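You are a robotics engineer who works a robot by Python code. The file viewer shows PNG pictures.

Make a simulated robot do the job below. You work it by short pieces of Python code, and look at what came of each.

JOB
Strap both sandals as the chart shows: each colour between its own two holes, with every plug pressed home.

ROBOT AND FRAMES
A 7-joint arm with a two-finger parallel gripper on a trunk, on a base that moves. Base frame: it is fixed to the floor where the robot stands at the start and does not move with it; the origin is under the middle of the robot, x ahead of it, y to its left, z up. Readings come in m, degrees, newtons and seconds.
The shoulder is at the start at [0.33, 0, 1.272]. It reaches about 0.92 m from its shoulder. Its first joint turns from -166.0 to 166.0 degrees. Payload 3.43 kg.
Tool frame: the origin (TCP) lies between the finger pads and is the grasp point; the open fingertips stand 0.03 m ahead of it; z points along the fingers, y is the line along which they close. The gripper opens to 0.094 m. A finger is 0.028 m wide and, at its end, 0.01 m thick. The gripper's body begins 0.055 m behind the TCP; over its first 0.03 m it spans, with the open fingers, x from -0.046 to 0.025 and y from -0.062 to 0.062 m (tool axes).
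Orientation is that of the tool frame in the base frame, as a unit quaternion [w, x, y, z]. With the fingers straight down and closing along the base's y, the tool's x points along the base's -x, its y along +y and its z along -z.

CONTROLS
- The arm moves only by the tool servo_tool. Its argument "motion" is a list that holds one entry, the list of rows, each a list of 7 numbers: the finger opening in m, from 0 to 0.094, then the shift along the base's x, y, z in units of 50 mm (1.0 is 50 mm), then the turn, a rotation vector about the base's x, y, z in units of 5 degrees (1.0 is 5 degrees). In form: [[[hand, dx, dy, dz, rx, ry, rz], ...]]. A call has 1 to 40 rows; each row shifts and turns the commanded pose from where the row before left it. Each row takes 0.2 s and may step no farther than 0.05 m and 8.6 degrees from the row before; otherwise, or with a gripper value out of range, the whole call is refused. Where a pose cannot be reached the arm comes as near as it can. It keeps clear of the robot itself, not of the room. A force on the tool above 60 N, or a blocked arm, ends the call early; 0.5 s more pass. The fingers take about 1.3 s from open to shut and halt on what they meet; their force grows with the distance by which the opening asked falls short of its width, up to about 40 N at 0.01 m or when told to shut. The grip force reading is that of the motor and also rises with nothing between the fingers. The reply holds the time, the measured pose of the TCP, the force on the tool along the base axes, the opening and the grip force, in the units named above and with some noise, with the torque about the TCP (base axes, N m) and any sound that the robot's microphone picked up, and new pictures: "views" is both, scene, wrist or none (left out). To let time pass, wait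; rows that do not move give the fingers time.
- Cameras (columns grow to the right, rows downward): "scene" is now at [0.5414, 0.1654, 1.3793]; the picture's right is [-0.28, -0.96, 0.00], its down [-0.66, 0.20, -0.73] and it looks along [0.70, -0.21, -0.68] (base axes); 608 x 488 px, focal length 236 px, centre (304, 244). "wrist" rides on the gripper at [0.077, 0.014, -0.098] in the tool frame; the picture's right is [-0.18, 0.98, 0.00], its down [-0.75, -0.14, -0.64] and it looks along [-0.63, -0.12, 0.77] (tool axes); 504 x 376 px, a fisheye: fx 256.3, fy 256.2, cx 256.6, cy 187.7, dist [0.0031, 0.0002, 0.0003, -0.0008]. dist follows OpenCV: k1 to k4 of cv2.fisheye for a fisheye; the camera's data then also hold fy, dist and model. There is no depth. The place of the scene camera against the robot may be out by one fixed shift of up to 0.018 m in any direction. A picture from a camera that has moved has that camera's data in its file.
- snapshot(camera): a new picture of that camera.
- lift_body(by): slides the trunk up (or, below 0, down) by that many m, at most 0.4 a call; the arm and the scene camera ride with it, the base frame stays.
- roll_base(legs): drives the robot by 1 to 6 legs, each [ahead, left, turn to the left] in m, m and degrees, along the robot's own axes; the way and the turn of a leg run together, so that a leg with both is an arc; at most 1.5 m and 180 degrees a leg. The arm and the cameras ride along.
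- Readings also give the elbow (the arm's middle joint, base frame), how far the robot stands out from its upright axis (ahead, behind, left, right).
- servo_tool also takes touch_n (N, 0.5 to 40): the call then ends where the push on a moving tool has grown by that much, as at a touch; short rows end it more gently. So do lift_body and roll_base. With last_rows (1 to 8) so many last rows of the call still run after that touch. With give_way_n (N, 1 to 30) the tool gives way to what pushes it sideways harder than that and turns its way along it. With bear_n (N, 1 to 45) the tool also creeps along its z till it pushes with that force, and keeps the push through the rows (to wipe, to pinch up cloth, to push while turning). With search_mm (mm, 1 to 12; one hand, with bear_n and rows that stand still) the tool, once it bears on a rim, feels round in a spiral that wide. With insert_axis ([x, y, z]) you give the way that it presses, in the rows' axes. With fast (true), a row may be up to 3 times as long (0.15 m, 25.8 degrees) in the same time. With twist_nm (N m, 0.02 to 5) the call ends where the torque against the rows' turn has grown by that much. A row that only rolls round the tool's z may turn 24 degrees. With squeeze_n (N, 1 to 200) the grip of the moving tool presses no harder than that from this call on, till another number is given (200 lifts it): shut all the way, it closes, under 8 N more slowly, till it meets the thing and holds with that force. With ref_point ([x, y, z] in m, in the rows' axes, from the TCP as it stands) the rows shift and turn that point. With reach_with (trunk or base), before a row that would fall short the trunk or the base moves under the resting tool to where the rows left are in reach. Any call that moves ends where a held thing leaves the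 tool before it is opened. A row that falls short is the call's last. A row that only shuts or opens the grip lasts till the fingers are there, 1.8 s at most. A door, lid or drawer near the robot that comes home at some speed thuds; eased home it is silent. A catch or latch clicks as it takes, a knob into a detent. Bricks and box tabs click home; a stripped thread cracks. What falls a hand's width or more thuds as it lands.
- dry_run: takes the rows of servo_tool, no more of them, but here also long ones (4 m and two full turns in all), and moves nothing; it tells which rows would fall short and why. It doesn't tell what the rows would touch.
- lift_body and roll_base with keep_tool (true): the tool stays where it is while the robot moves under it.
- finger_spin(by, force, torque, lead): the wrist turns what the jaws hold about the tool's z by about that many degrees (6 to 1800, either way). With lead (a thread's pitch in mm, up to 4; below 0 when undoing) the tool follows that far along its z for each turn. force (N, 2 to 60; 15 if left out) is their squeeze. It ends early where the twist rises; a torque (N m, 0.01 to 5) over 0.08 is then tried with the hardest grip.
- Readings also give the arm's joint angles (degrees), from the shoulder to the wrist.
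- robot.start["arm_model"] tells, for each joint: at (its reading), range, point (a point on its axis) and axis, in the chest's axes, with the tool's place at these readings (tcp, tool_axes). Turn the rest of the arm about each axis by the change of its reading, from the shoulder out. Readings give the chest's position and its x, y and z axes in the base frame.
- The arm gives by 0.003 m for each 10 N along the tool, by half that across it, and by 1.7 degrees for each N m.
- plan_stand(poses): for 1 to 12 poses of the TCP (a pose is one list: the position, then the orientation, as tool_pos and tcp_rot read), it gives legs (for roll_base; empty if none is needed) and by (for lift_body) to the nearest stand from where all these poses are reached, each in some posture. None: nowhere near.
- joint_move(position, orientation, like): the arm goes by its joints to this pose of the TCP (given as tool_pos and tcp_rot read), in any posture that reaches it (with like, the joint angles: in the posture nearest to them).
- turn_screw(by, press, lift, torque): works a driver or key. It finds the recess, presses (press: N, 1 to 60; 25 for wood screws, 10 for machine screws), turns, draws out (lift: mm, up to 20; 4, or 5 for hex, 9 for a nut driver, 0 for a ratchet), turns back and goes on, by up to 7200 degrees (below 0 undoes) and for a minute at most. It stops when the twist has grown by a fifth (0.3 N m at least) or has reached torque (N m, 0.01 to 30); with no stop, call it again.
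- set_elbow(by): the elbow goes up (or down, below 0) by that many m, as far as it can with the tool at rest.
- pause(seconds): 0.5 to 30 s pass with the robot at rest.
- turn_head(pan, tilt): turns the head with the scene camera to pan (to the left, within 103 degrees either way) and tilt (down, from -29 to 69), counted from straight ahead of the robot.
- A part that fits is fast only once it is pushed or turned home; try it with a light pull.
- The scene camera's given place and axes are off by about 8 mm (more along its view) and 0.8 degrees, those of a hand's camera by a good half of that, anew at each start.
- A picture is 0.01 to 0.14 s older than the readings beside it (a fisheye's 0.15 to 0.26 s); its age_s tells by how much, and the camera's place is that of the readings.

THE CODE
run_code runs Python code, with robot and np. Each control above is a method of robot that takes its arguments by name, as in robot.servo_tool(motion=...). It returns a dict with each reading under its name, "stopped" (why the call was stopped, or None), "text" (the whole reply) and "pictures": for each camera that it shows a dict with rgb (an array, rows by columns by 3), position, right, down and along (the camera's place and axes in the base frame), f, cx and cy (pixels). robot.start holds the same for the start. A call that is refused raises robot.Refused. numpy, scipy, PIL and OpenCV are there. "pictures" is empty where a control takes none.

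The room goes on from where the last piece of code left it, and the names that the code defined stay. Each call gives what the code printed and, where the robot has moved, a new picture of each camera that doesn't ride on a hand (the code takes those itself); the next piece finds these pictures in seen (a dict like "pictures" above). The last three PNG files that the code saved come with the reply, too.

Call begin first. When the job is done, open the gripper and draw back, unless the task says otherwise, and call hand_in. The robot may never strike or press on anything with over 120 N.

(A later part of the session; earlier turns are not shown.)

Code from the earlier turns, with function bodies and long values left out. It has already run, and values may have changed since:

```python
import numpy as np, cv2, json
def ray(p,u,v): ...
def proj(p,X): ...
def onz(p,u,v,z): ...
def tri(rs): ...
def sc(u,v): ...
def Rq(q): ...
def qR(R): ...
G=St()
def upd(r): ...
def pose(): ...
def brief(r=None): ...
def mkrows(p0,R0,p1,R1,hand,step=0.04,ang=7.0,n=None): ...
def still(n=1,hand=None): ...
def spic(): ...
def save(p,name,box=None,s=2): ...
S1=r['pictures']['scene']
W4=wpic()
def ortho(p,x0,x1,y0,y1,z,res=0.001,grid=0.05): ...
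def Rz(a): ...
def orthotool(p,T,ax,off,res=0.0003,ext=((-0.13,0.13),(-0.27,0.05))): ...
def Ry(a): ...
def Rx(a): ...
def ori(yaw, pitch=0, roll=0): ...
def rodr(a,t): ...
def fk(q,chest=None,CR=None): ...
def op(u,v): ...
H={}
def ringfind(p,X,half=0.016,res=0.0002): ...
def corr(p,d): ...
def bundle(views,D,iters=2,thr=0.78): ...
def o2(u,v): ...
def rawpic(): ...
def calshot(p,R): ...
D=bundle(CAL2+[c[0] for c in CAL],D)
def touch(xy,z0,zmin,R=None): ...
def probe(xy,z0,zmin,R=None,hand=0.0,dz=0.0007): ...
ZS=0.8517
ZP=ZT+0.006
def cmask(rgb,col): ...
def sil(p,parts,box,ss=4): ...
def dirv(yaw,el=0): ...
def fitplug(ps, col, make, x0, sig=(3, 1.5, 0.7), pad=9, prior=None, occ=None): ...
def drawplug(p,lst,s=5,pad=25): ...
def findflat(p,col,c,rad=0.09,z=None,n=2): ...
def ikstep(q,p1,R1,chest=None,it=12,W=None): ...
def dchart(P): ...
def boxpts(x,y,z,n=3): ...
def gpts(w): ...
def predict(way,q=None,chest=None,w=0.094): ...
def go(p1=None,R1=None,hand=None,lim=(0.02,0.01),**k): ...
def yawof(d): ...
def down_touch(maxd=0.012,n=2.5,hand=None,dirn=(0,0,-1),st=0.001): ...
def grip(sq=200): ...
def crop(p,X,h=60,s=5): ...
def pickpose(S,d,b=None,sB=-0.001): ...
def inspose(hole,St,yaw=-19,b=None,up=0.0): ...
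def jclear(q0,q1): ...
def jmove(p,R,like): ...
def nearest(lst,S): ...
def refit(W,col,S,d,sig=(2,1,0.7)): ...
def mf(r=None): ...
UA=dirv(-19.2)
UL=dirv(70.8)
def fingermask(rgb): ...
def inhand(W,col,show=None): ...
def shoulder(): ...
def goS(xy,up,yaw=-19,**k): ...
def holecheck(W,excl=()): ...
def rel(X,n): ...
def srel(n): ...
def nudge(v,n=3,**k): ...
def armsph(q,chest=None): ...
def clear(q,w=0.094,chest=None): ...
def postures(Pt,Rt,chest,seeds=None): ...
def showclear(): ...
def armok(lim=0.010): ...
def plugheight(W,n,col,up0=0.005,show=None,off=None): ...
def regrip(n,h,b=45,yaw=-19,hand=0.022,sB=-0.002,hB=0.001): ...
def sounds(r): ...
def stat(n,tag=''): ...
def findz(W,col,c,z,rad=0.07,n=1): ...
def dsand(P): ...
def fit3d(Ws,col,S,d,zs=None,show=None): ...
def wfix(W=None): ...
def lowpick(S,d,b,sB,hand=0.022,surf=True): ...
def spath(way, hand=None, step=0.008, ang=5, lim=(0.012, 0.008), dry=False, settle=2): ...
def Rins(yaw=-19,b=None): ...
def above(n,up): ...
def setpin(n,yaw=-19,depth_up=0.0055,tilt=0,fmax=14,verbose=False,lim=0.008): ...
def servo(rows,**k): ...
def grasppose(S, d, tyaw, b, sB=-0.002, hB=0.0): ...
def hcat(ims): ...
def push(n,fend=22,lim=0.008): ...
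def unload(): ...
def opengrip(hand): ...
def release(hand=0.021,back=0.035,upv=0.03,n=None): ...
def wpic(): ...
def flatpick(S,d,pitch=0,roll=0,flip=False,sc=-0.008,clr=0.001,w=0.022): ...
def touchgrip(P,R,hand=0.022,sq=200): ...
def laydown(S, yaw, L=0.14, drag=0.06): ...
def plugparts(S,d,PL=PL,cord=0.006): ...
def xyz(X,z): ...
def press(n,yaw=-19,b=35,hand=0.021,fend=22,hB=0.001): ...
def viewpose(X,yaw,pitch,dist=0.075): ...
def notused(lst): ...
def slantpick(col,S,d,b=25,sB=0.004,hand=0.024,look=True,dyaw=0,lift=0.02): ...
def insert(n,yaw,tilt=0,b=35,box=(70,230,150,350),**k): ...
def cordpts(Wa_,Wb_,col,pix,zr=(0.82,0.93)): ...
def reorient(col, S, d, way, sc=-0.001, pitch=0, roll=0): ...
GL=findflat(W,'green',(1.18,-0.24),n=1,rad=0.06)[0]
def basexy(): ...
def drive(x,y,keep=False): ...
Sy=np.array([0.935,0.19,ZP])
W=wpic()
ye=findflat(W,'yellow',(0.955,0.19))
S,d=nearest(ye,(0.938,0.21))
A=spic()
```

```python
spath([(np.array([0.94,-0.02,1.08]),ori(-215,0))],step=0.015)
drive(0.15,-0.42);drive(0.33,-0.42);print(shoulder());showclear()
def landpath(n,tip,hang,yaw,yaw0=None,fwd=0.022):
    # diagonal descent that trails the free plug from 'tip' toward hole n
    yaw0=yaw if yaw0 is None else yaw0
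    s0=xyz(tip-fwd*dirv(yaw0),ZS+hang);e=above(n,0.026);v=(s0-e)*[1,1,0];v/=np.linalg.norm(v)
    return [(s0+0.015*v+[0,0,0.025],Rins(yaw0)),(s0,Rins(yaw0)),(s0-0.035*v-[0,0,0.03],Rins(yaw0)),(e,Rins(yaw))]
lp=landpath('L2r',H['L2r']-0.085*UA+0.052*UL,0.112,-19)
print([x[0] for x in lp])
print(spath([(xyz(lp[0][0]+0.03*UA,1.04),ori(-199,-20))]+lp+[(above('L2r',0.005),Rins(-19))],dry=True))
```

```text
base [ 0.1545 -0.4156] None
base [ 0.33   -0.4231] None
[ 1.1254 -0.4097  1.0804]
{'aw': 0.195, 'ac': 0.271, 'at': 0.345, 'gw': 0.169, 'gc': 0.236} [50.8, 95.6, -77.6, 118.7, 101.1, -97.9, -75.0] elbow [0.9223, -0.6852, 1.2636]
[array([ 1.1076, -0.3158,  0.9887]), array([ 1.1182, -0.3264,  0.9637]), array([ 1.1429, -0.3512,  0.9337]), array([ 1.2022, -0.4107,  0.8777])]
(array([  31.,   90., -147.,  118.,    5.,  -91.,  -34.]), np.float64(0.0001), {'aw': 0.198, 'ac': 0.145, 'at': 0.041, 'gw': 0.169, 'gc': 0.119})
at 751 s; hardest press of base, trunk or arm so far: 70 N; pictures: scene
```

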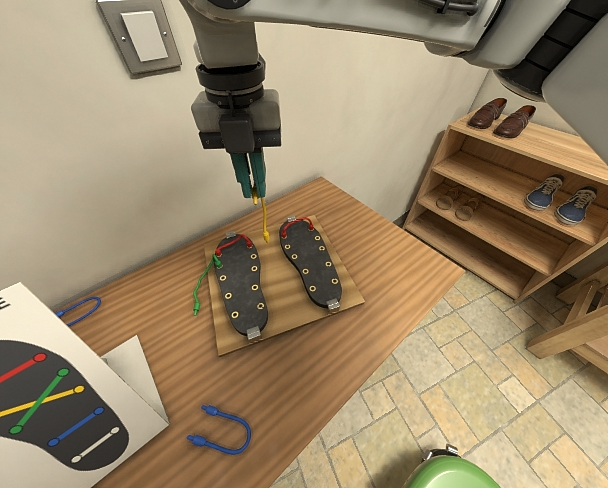

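```python
spath([(xyz(lp[0][0]+0.03*UA,1.04),ori(-199,-20)),lp[0]],step=0.012);servo(still(6));showclear()
A=spic();W=wpic();save(hcat([crop(A,shoulder()-[0,0,0.05],50,6),crop(W,shoulder()-[0,0,0.03],100,3)]),'a.png',s=1)
```

```text
{'aw': 0.301, 'ac': 0.153, 'at': 0.18, 'gw': 0.267, 'gc': 0.121} [21.7, 100.3, -130.8, 144.5, 27.1, -115.0, -31.6] elbow [1.0114, -0.5352, 1.2536]
at 759 s; hardest press of base, trunk or arm so far: 70 N; pictures: scene, a.png
```

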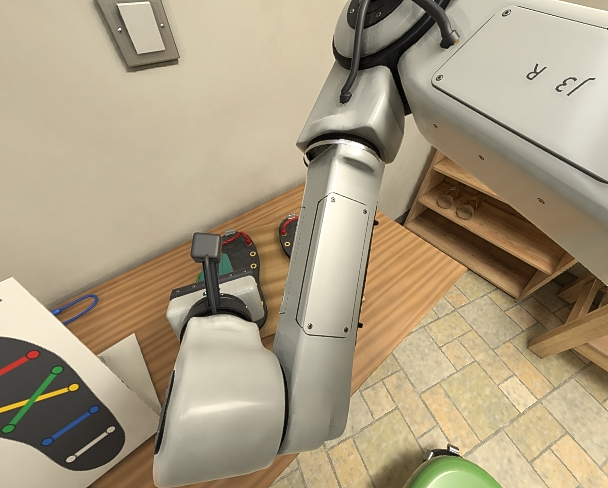

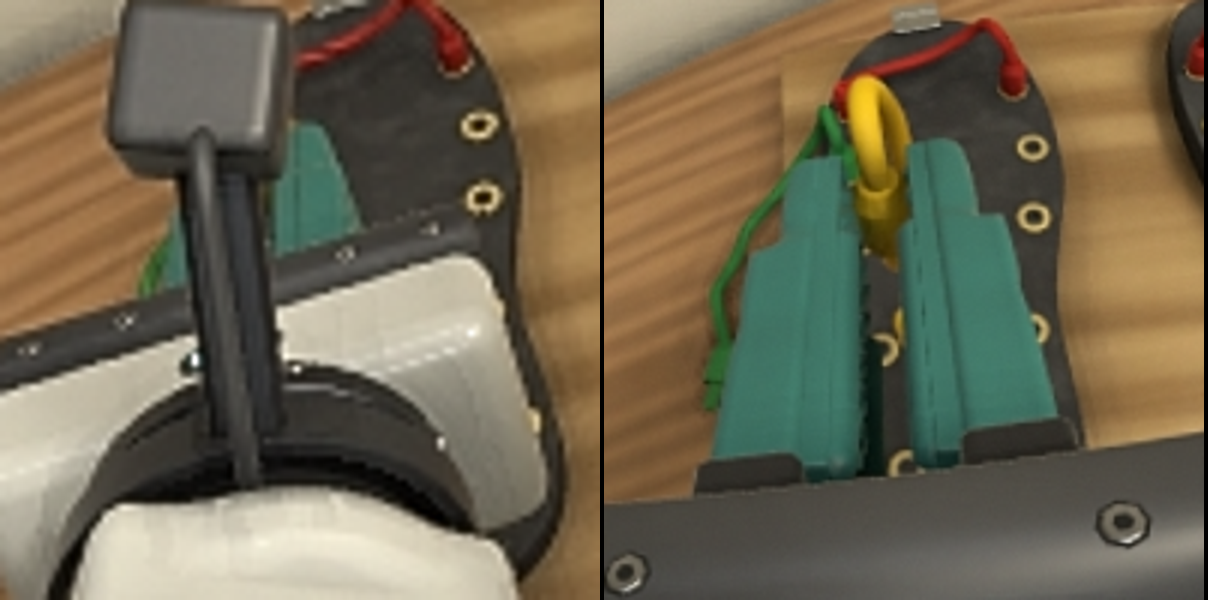

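```python
spath(lp[1:],step=0.006);showclear();stat('L2r')
W=wpic();save(W,'a.png',box=(120,60,380,260),s=4)
```

```text
{'aw': 0.267, 'ac': 0.165, 'at': 0.063, 'gw': 0.173, 'gc': 0.182} [41.4, 81.5, -134.9, 120.6, -1.8, -93.5, -52.4] elbow [0.9515, -0.6446, 1.1313]
 S [-1.   0.6 26.9] F [ 0.31 -0.1   0.23] w 0.0106
at 766 s; hardest press of base, trunk or arm so far: 70 N; pictures: scene, a.png
```

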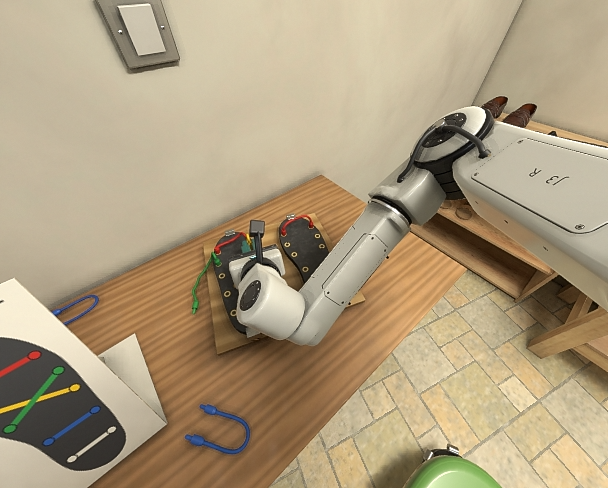

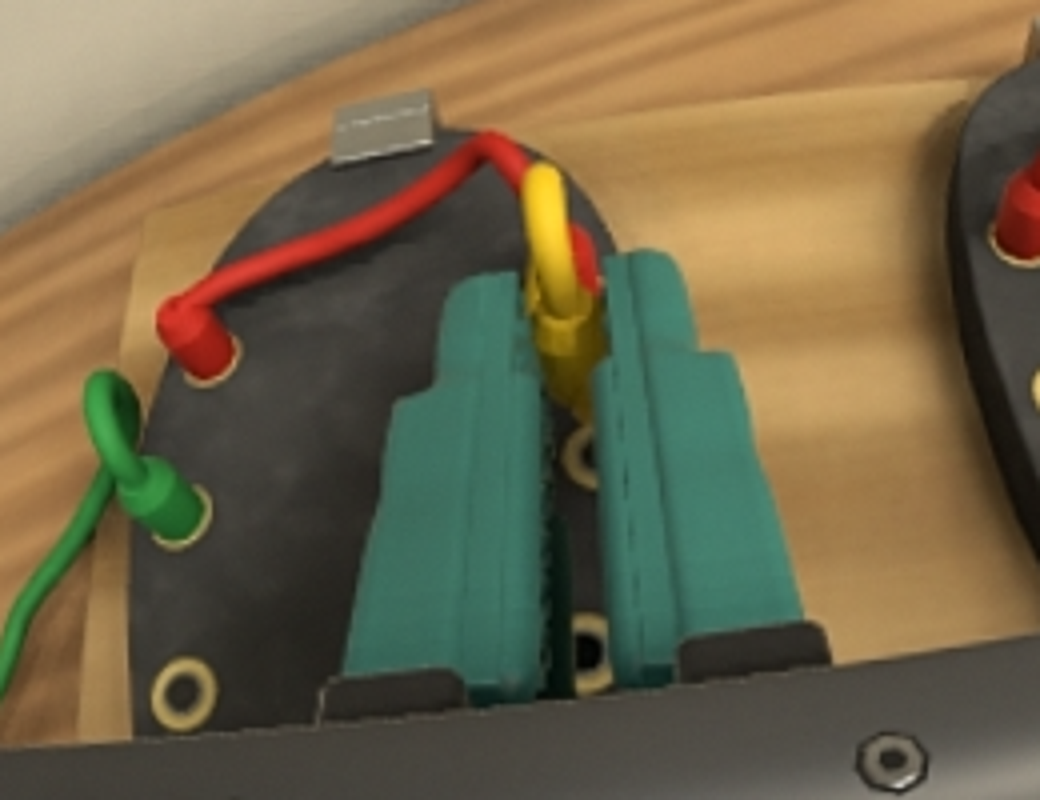

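```python
for yw in(-8,0,8): print(yw,spath([(above('L2r',0.02),Rins(yw)),(above('L2r',0.005),Rins(yw))],dry=True))
spath([(above('L2r',0.018)+0.012*UL-0.003*UA,Rins(0)),(above('L2r',0.018),Rins(0))],step=0.004,ang=4);showclear()
W=wpic();save(W,'a.png',box=(120,60,380,260),s=4)
```

```text
-8 (array([  45.,   84., -141.,  119.,  -12.,  -81.,  -51.]), np.float64(0.0001), {'aw': 0.27, 'ac': 0.178, 'at': 0.029, 'gw': 0.174, 'gc': 0.189})
0 (array([  47.,   86., -143.,  118.,  -19.,  -71.,  -51.]), np.float64(0.0001), {'aw': 0.271, 'ac': 0.182, 'at': 0.019, 'gw': 0.174, 'gc': 0.191})
8 (array([  50.,   89., -145.,  116.,  -26.,  -61.,  -49.]), np.float64(0.0001), {'aw': 0.271, 'ac': 0.182, 'at': 0.018, 'gw': 0.174, 'gc': 0.191})
{'aw': 0.273, 'ac': 0.229, 'at': 0.028, 'gw': 0.176, 'gc': 0.221} [55.8, 77.0, -134.5, 119.1, -19.2, -68.6, -66.7] elbow [0.8815, -0.7052, 1.1076]
at 769 s; hardest press of base, trunk or arm so far: 70 N; pictures: scene, a.png
```

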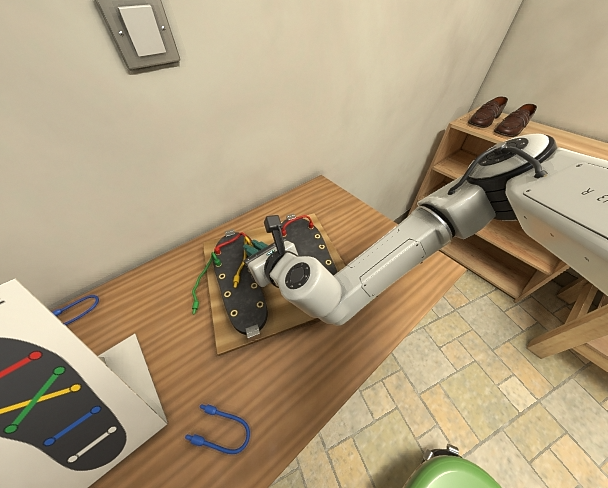

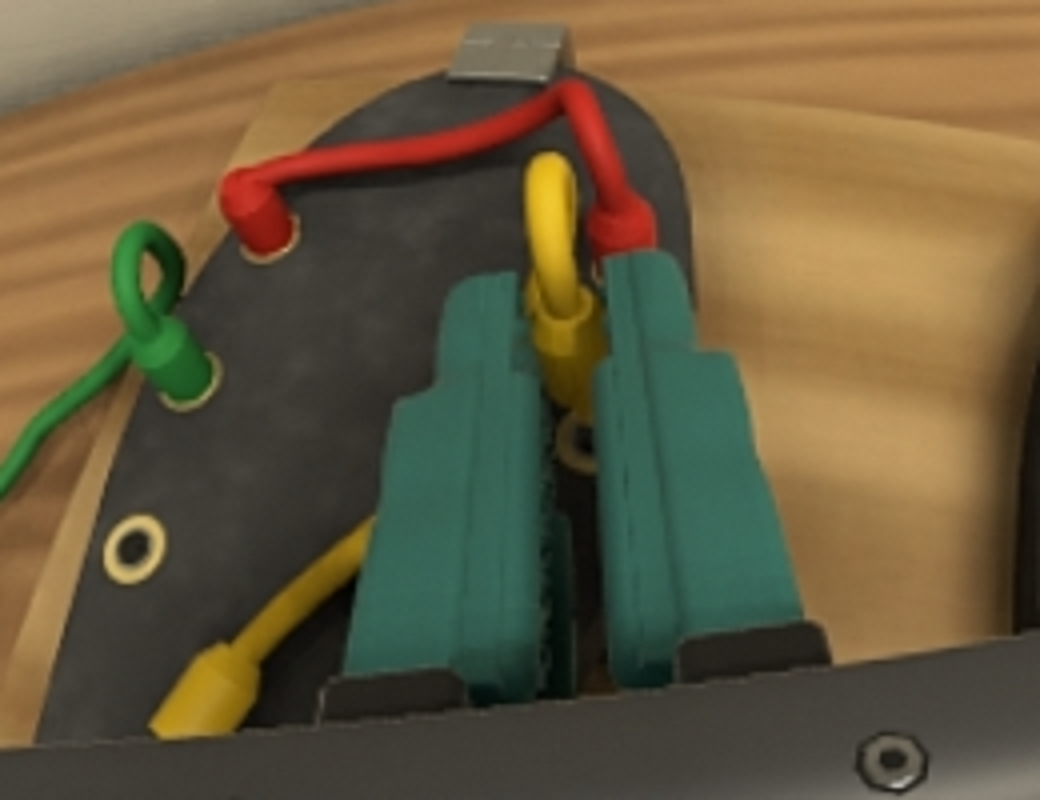

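```python
print(insert('L2r',0,tilt=2,box=(60,240,110,330)))
```

```text
rings 5 [0.0452 1.1332 0.    ] [0.1565 0.4811 0.    ]
12.7/0 12.4/0 11.2/-0 9.0/1 9.6/2 8.2/3 5.6/4 5.1/4
set S [-0.1  1.3  5.1] F [-0.28 -0.57  4.27] w 0.0106   
{'aw': 0.271, 'ac': 0.228, 'at': 0.023, 'gw': 0.175, 'gc': 0.221} [55.3, 76.6, -134.8, 118.1, -18.1, -67.9, -66.9] elbow [0.8839, -0.697, 1.1058]
7.2/5 6.0/6 5.1/8 4.9/11 3.4/13 1.0/10 SNAP 0.5/11 0.3/16 0.3/19 0.2/21 -0.6/25
pressed S [-1.   0.1 -0.6] F [-2.75 -1.54 25.03] w 0.0107   
snap True
opened S [-0.5  0.6 -0.6] F [ 0.04  0.04 -0.18] w 0.0205   
True
at 801 s; hardest press of base, trunk or arm so far: 70 N; pictures: scene, a.png
```

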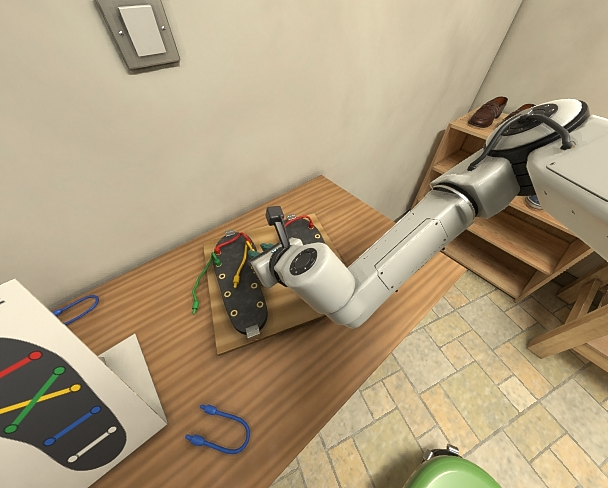

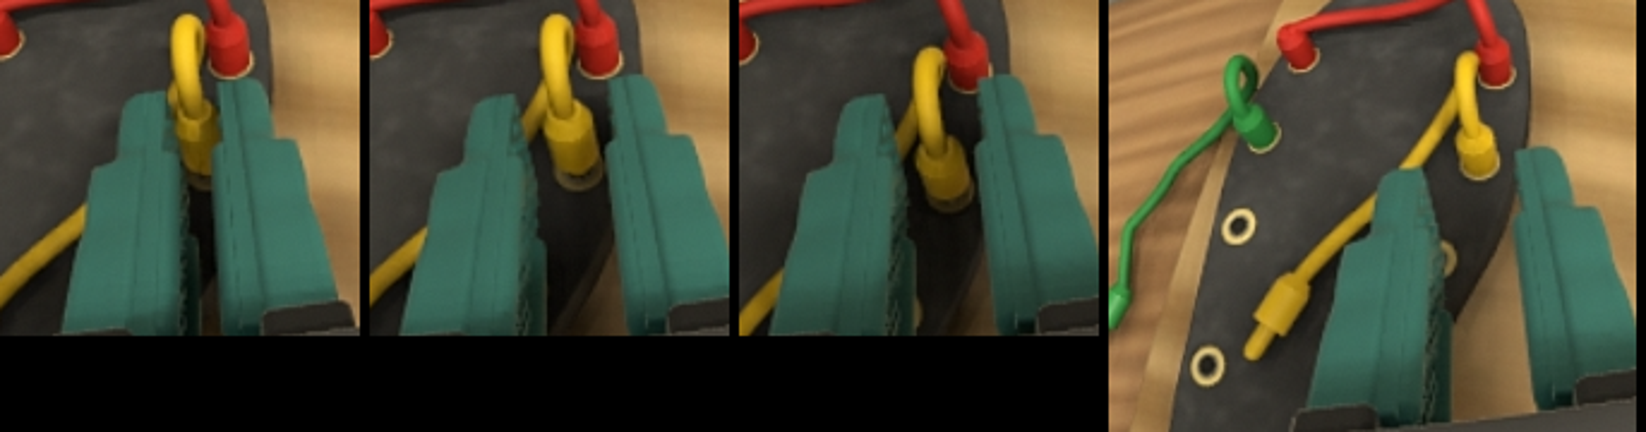

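```python
def lookfree(col,c,z=None,yaw0=-185):
    z=z or ZS+0.006
    go(pose()[0]+[0,0,0.025],hand=0.065,quiet=True)
    go(*viewpose(xyz(c,z),yaw0,-40,0.095),quiet=True)
    W1=wfix();fp=notused(findz(W1,col,c,z,n=2));S,d=fp[0]
    go(*viewpose(S,yawof(d),-8,0.085),quiet=True)
    W2=wfix();S,d=fit3d([W1,W2],col,S,d,show='b.png');G.W2=W2
    save(W2,'c.png',box=(130,0,400,230),s=2.5)
    return S,d
S,d=lookfree('yellow',H['L2r']-0.065*UA+0.055*UL)
print(rel(S,'L2r'))
if abs(S[2]-ZS-0.006)<0.0025 and abs(d[2])<0.12:
    d=dirv(yawof(d));S[2]=ZS+0.006
    slantpick('yellow',S+G.W2['off'],d,b=25,look=False)
    for yw in(-25,-15,-5,5):
        print(yw,spath([(above('L3l',0.04)-0.025*UL-0.01*UA,ori(-205,-25)),(above('L3l',0.025),Rins(yw)),(above('L3l',0.005),Rins(yw))],dry=True))
```

```text
rings 13 [ 0.1302 -1.651   0.    ] [0.1526 0.1735 0.    ]
yellow [ 1.1548 -0.3381  0.8577] yaw 140.0 sc 0.71 e 0.051
yellow [ 1.1686 -0.3499  0.8577] yaw -41.2 sc 0.54 e 0.113
rings 9 [-1.0736  0.7251  0.    ] [0.2044 0.4392 0.    ]
yellow S [ 1.1552 -0.3377  0.8544] yaw 140.7 el 5.5 e 0.069 z-ZS 2.7
[-68.3582  53.4866   2.5315]
at 806 s; hardest press of base, trunk or arm so far: 70 N; pictures: scene, b.png, c.png
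```

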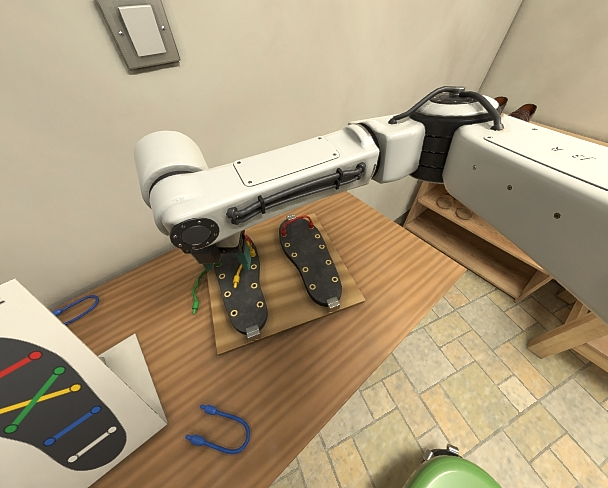

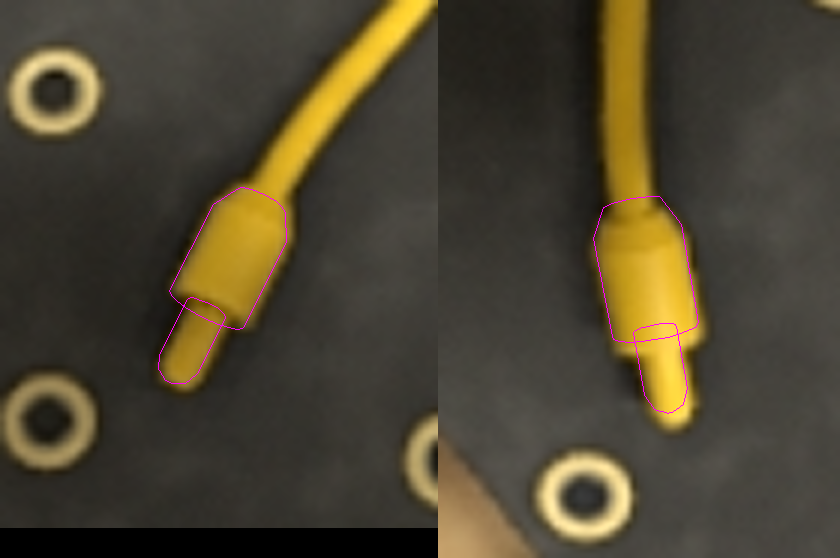

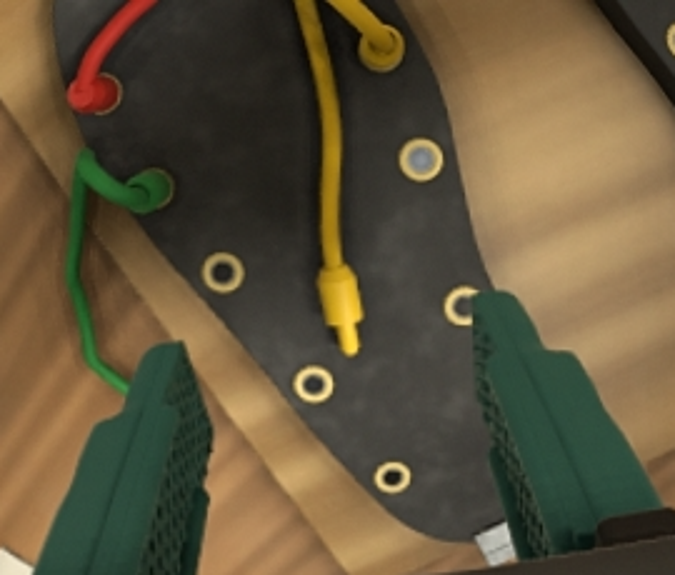

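```python
_cm=cmask
def cmask(rgb,col):
    if col!='yellow': return _cm(rgb,col)
    a=rgb.astype(np.float32)+3;s=a.sum(-1);r,g,b=a[...,0]/s,a[...,1]/s,a[...,2]/s;c=lambda x:np.clip(x,0,1)
    return np.maximum(c((0.17-b)/0.07),c((0.22-b)/0.04)*c((a[...,0]-225)/15))*c((g-0.34)/0.03)*c((r-0.36)/0.05)
d=dirv(yawof(d));S[2]=ZS+0.006
S,d=refit(G.W2,'yellow',S,d);a0=drawplug(G.W2,[(S,d)],pad=30,s=4)
slantpick('yellow',S+G.W2['off'],d,b=25,look=False);save(hcat([a0]+G.ims),'a.png',s=1)
for yw in(-25,-15,-5,5):
    print(yw,spath([(above('L3l',0.04)-0.025*UL-0.01*UA,ori(-205,-25)),(above('L3l',0.025),Rins(yw)),(above('L3l',0.005),Rins(yw))],dry=True))
```

```text
refit [-0.4619 -0.1351  0.3993] e 0.036
refit [ 1.2539 -0.1763 -0.4666] e 0.066
touch: err mm [ 0.7514 -0.314   1.2941] along -0.8 [-0.94 -0.27  2.96]
grip w 0.0101 along -0.3 [ 0.38 -0.69  3.92]
St [-7.7026 -1.3    34.892 ] b 24.9
-25 (array([  24.,   77., -132.,  113.,    9., -106.,  -45.]), np.float64(0.0001), {'aw': 0.098, 'ac': 0.066, 'at': 0.041, 'gw': 0.098, 'gc': 0.087})
-15 (array([  30.,   77., -134.,  116.,   -0.,  -98.,  -51.]), np.float64(0.0001), {'aw': 0.098, 'ac': 0.101, 'at': 0.04, 'gw': 0.098, 'gc': 0.103})
-5 (array([  36.,   77., -136.,  117.,  -10.,  -87.,  -56.]), np.float64(0.0001), {'aw': 0.098, 'ac': 0.127, 'at': 0.04, 'gw': 0.098, 'gc': 0.121})
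5 (array([  43.,   76., -136.,  117.,  -18.,  -74.,  -63.]), np.float64(0.0001), {'aw': 0.098, 'ac': 0.127, 'at': 0.04, 'gw': 0.098, 'gc': 0.128})
at 819 s; hardest press of base, trunk or arm so far: 70 N; pictures: scene, a.png
```

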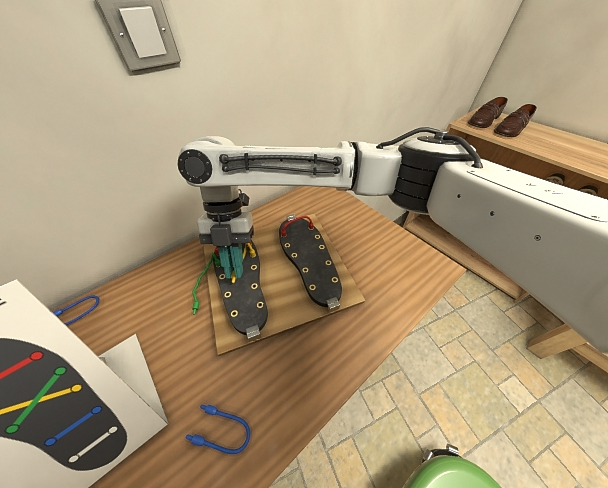

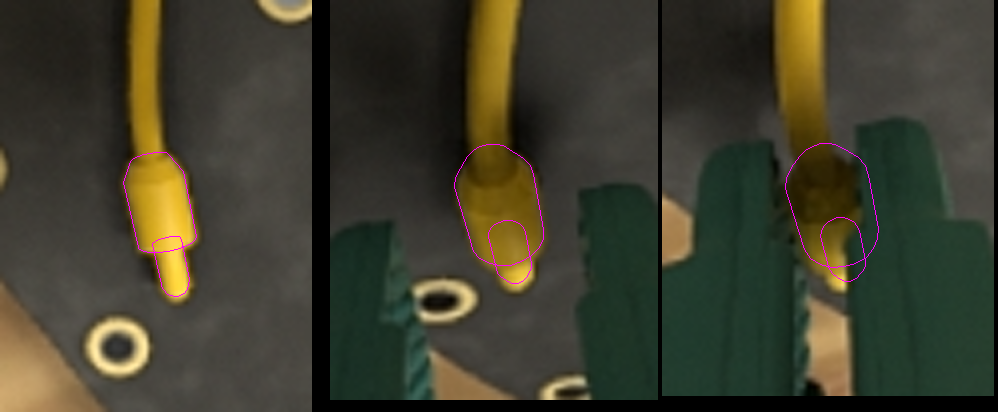

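```python
spath([(above('L3l',0.035)-0.025*UL-0.03*UA,ori(-210,-25)),(above('L3l',0.025)-0.01*UA,Rins(-26)),(above('L3l',0.022),Rins(-26))]);showclear()
W=wpic();save(W,'a.png',box=(150,50,410,250),s=3.5)
```

```text
{'aw': 0.271, 'ac': 0.067, 'at': 0.06, 'gw': 0.181, 'gc': 0.084} [22.1, 80.8, -131.8, 115.7, 14.7, -107.1, -41.5] elbow [1.0074, -0.5348, 1.1301]
at 824 s; hardest press of base, trunk or arm so far: 70 N; pictures: scene, a.png
```

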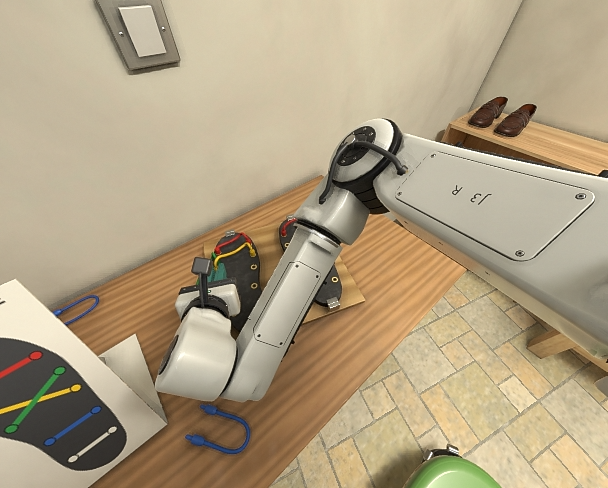

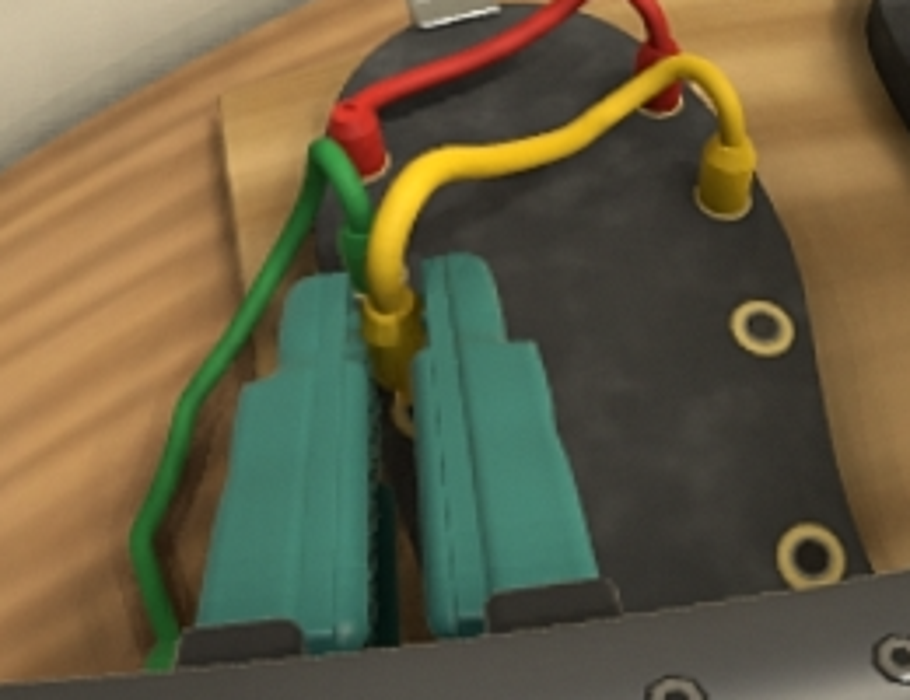

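```python
print(insert('L3l',-26,box=(50,230,180,400)))
```

```text
rings 3 [ 0.4321 -1.2415  0.    ] [0.0885 0.223  0.    ]
14.6/0 13.4/-0 12.6/-0 10.1/-0 9.0/1 8.2/2 8.1/4 5.1/4
set S [ 1.1 -0.7  5.1] F [-0.65  0.55  3.9 ] w 0.0099   
{'aw': 0.268, 'ac': 0.061, 'at': 0.043, 'gw': 0.178, 'gc': 0.091} [21.9, 79.5, -133.1, 113.3, 13.8, -105.7, -41.1] elbow [1.0054, -0.5292, 1.1248]
4.9/5 4.7/6 3.0/8 3.0/8 1.9/11 0.8/9 0.1/9 SNAP -2.3/11 -2.3/13 -2.3/18 -2.3/21 -2.4/26
pressed S [-0.8  0.2 -2.4] F [-2.68 -2.78 25.7 ] w 0.0102   
snap True
opened S [ 0.3  0.3 -3.8] F [-0.05  0.06  3.01] w 0.0213   
True
at 857 s; hardest press of base, trunk or arm so far: 70 N; pictures: scene, a.png
```

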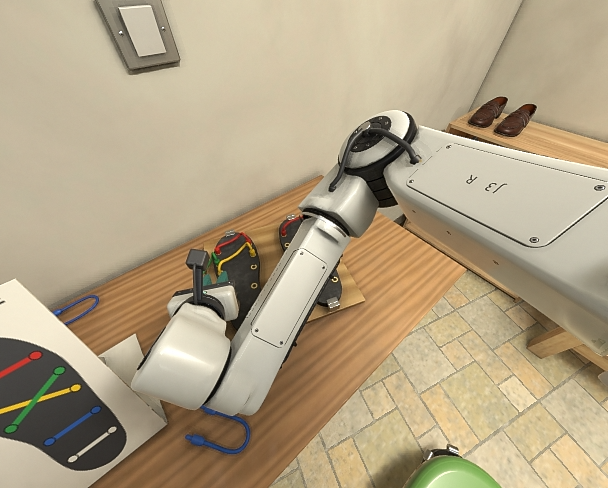

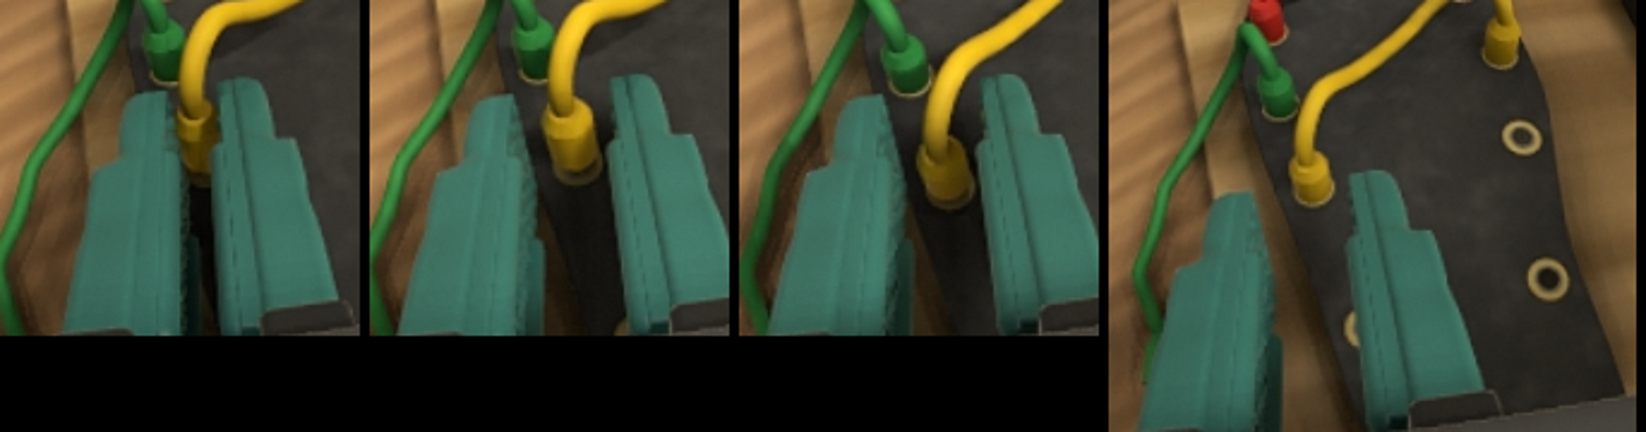

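```python
go(pose()[0]+[0.01,-0.02,0.04],hand=0.06,quiet=True)
go([1.20,-0.27,0.95],ori(150,0),quiet=True)
go([1.19,-0.255,0.895],ori(148,6),quiet=True);showclear()
W=wfix();S,d=refit(W,'green',*GL);a0=drawplug(W,[(S,d)],pad=45,s=4)
slantpick('green',S+W['off'],d,b=25,look=False);save(hcat([a0]+G.ims),'a.png',s=1);showclear()
```

```text
!! go: err 0.0055 0.23 None
{'aw': 0.114, 'ac': 0.056, 'at': 0.127, 'gw': 0.092, 'gc': 0.095} [24.5, 75.6, -92.7, 93.4, 81.3, -87.0, -78.5] elbow [1.0026, -0.5378, 1.1211]
rings 5 [ 0.5319 -0.2032  0.    ] [0.0629 0.0436 0.    ]
refit [-0.3046 -0.1758 -0.1286] e 0.080
refit [ 0.9917 -1.4883  1.066 ] e 0.123
touch: err mm [ 0.4757  0.2177 -0.7059] along -0.3 [-1.22  2.21  3.72]
grip w 0.0105 along -0.8 [-0.57 -1.5   4.12]
St [-9.1002 -1.3    33.3697] b 24.7
{'aw': 0.06, 'ac': 0.096, 'at': 0.096, 'gw': 0.065, 'gc': 0.133} [21.9, 71.3, -85.7, 77.6, 95.7, -90.5, -91.7] elbow [1.0005, -0.5177, 1.0997]
at 876 s; hardest press of base, trunk or arm so far: 70 N; pictures: scene, a.png
```

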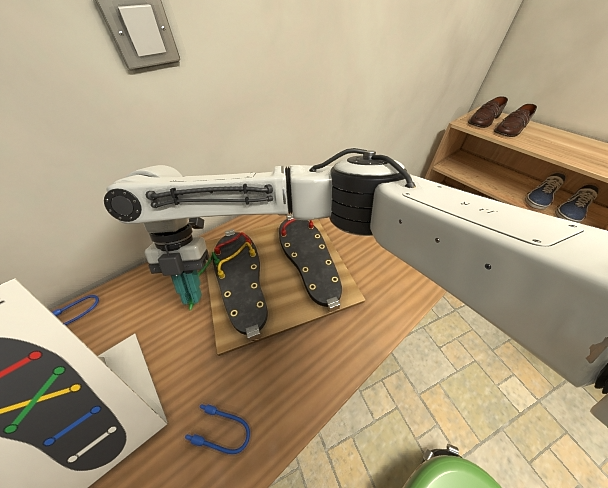

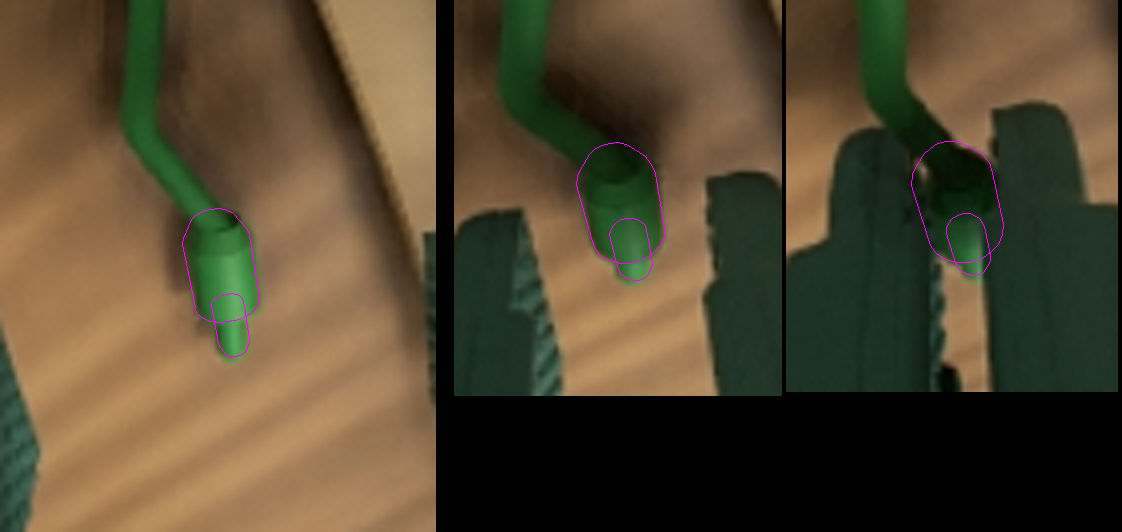

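```python
def at(n,a,l,up): return xyz(H[n]+a*1e-3*UA+l*1e-3*UL,ZS+up*1e-3)
w1=[(at('L2l',-50,62,40),ori(148,15)),(at('L2l',-30,40,95),ori(150,0)),(at('L2l',-18,0,112),ori(155,-10))]
w2=[(at('L2l',-30,-40,92),ori(165,-40)),(at('L3r',-8,5,55),Rins(-8)),(above('L3r',0.024),Rins(-8))]
print(spath(w1+w2+[(above('L3r',0.005),Rins(-8))],dry=True))
spath(w1,step=0.007);W=wpic();a=W['rgb'][20:250,130:400];stat('L3r');A=spic();c=crop(A,above('L2l',0.05),38,3)
save(hcat([a,c]),'a.png',s=3)
```

```text
(array([  48.,   77., -139.,  122.,  -16.,  -86.,  -59.]), np.float64(0.0002), {'aw': 0.062, 'ac': 0.092, 'at': 0.044, 'gw': 0.055, 'gc': 0.111})
 S [ 18.2  75.9 110.9] F [ 0.34 -0.14  0.28] w 0.0105
at 881 s; hardest press of base, trunk or arm so far: 70 N; pictures: scene, a.png
```

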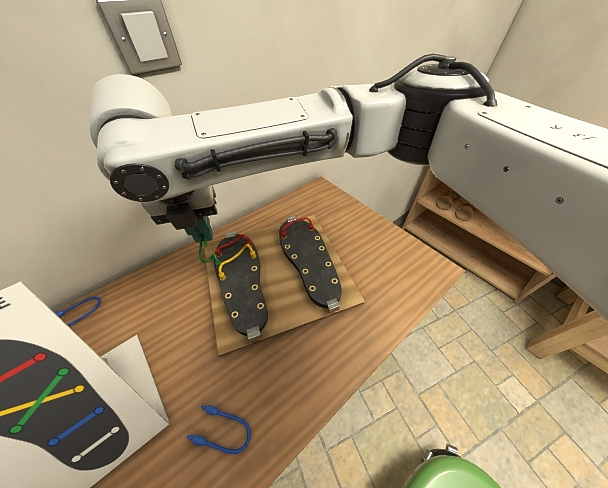

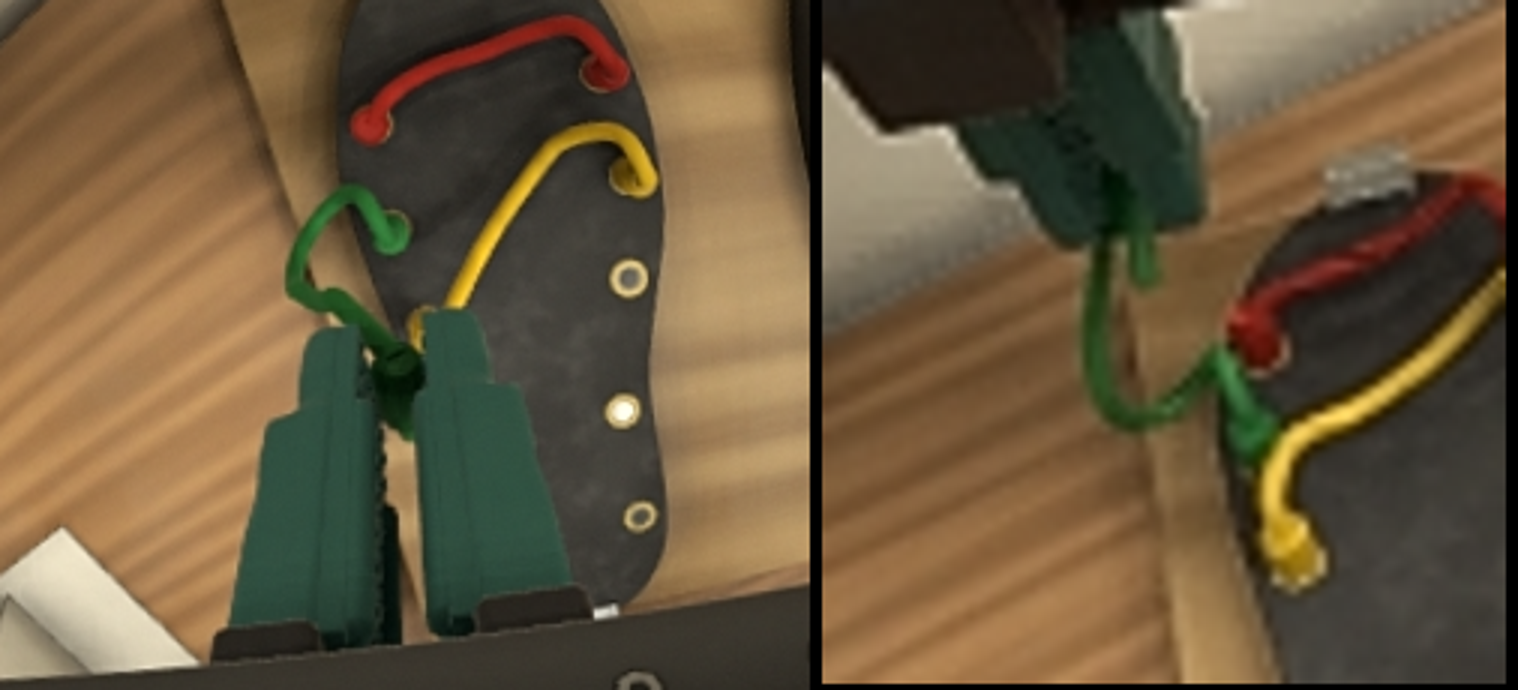

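```python
w2=[(at('L2l',22,0,122),ori(158,-25)),(at('L2l',20,-45,108),ori(162,-35)),(at('L3r',5,5,80),ori(168,-50))]
spath(w2,step=0.006);W=wpic();a=W['rgb'][20:250,110:380];stat('L3r')
spath([(at('L3r',-4,0,50),Rins(-8)),(above('L3r',0.026),Rins(-8))],step=0.006);W=wpic();b=W['rgb'][20:250,110:380];stat('L3r');showclear()
save(hcat([a,b]),'a.png',s=3)
```

```text
S [ 4.5  6.1 82.4] F [ 0.43  0.27 -0.04] w 0.0105   
 S [ 1.1 -1.1 23.5] F [-0.27  0.13  0.06] w 0.0105   
{'aw': 0.304, 'ac': 0.197, 'at': 0.062, 'gw': 0.206, 'gc': 0.187} [49.8, 75.2, -136.8, 123.4, -16.2, -86.1, -62.4] elbow [0.9052, -0.6752, 1.1023]
at 891 s; hardest press of base, trunk or arm so far: 70 N; pictures: scene, a.png
```

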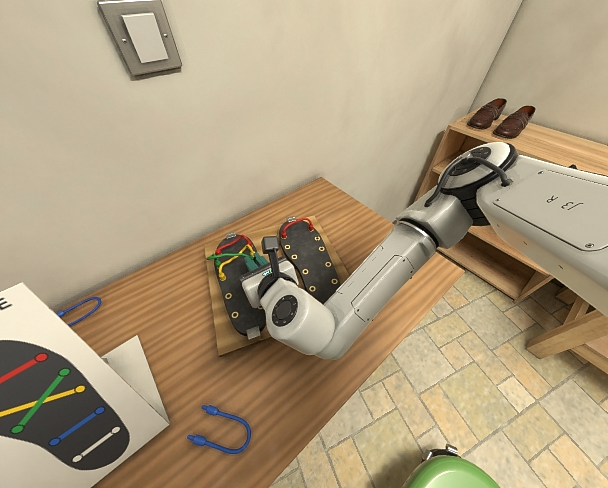

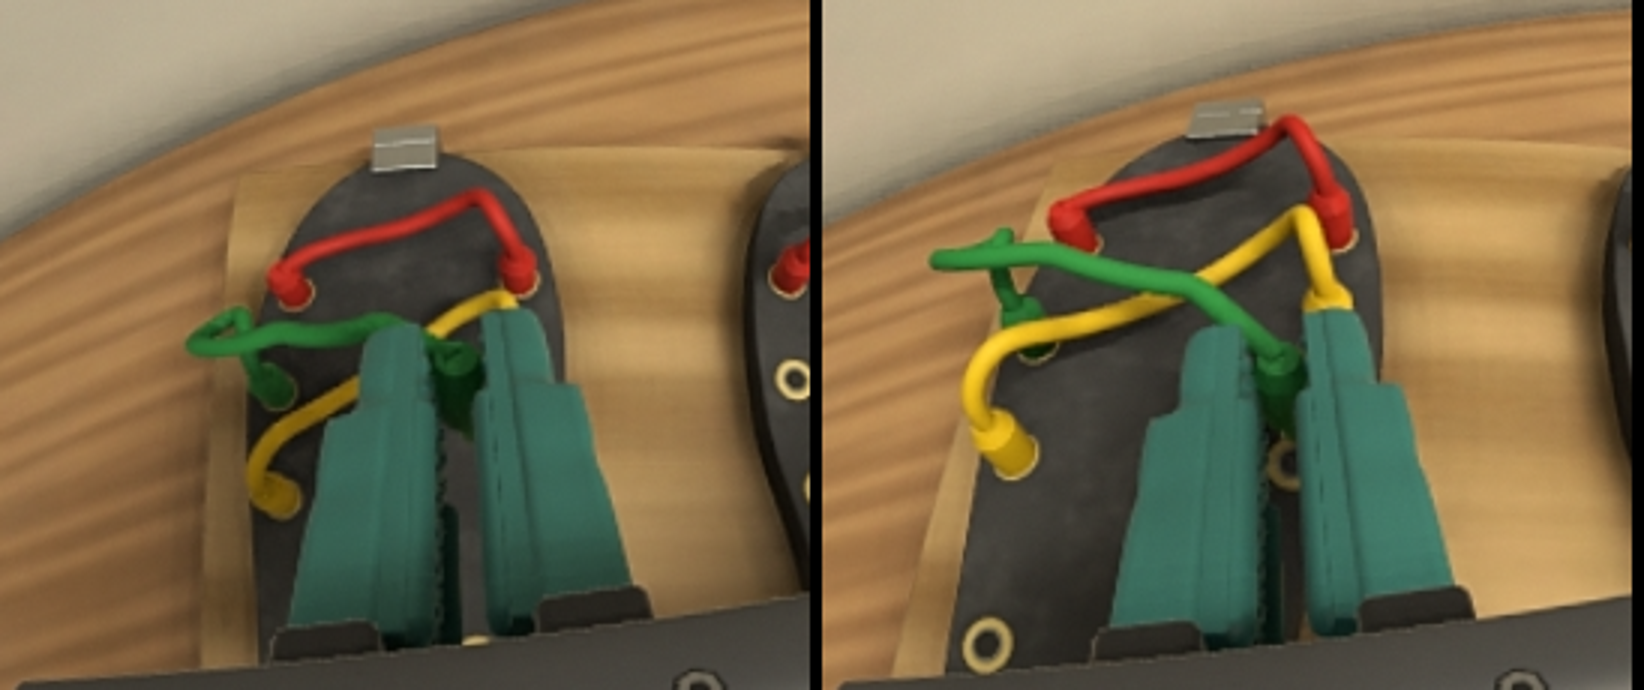

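```python
print(insert('L3r',-8,b=32,box=(40,230,110,330)))
```

```text
rings 6 [ 0.3932 -1.1806  0.    ] [0.2869 0.4015 0.    ]
14.2/-0 13.5/-0 13.0/2 10.3/3 10.0/3 8.1/3 7.7/5 6.1/7 6.4/9 6.1/10 3.7/10
set S [0.8 0.9 3.7] F [0.44 1.68 9.79] w 0.0105   
{'aw': 0.305, 'ac': 0.195, 'at': 0.042, 'gw': 0.206, 'gc': 0.187} [49.5, 74.0, -138.2, 121.2, -18.6, -85.4, -61.3] elbow [0.9035, -0.6706, 1.0856]
4.5/4 4.6/9 0.6/9 SNAP 1.3/10 1.3/12 1.3/17 1.1/20 1.2/24
pressed S [ 0.2 -0.2  1.2] F [-3.45  0.09 24.25] w 0.0102   
snap True
opened S [ 0.3 -0.   1. ] F [-0.25 -0.07  0.08] w 0.0212   
True
at 924 s; hardest press of base, trunk or arm so far: 70 N; pictures: scene, a.png
```

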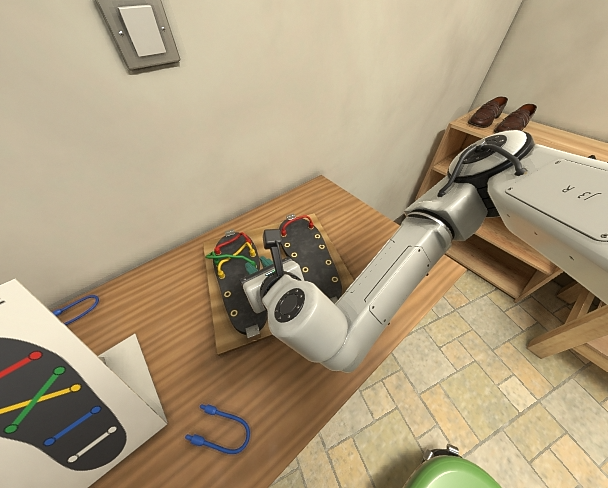

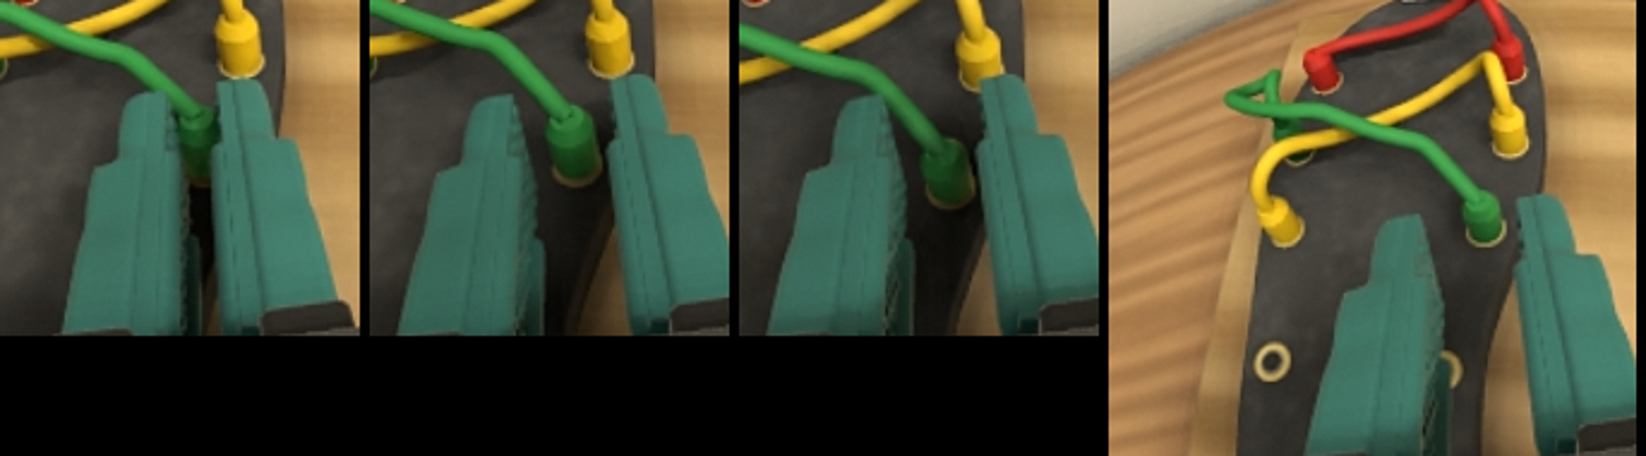

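```python
go(pose()[0]+[0,0,0.06],hand=0.05,quiet=True)
go([1.13,-0.42,1.05],ori(-199,0),quiet=True)
W4c=corr(W4,D)
FAR={}
for k,col,c in(('b2','blue',(1.33,0.0)),('w2','white',(1.27,0.08)),('y2','yellow',(1.28,0.21)),('g2','green',(1.22,0.29))):
    FAR[k]=findflat(W4c,col,c,rad=0.07)
print(onz(S1,543/2,545/2,ZP),onz(S1,563/2,526/2,ZP),onz(S1,515/2,500/2,ZP))
S69=None
r=upd(robot.turn_head(pan=60,tilt=69));save(r['pictures']['scene'],'a.png',s=1.5)
```

```text
blue [1.3577 0.0002 0.8263] yaw 89.8 sc 0.70 e 0.029
blue [ 1.3178 -0.0009  0.8263] yaw 88.4 sc 0.67 e 0.046
white [1.2573 0.0632 0.8263] yaw -76.0 sc 0.75 e 0.030
white [1.2963 0.0737 0.8263] yaw -74.2 sc 0.74 e 0.034
yellow [1.2718 0.1932 0.8263] yaw 142.5 sc 0.32 e 0.152
yellow [1.2939 0.2248 0.8263] yaw 147.4 sc 0.30 e 0.133
green [1.2214 0.2677 0.8263] yaw -170.0 sc 0.62 e 0.062
green [1.2136 0.3066 0.8263] yaw -167.3 sc 0.60 e 0.068
[1.023  0.2886 0.8263] [1.0511 0.2614 0.8263] [1.0906 0.3333 0.8263]
at 929 s; hardest press of base, trunk or arm so far: 70 N; pictures: scene, a.png
```

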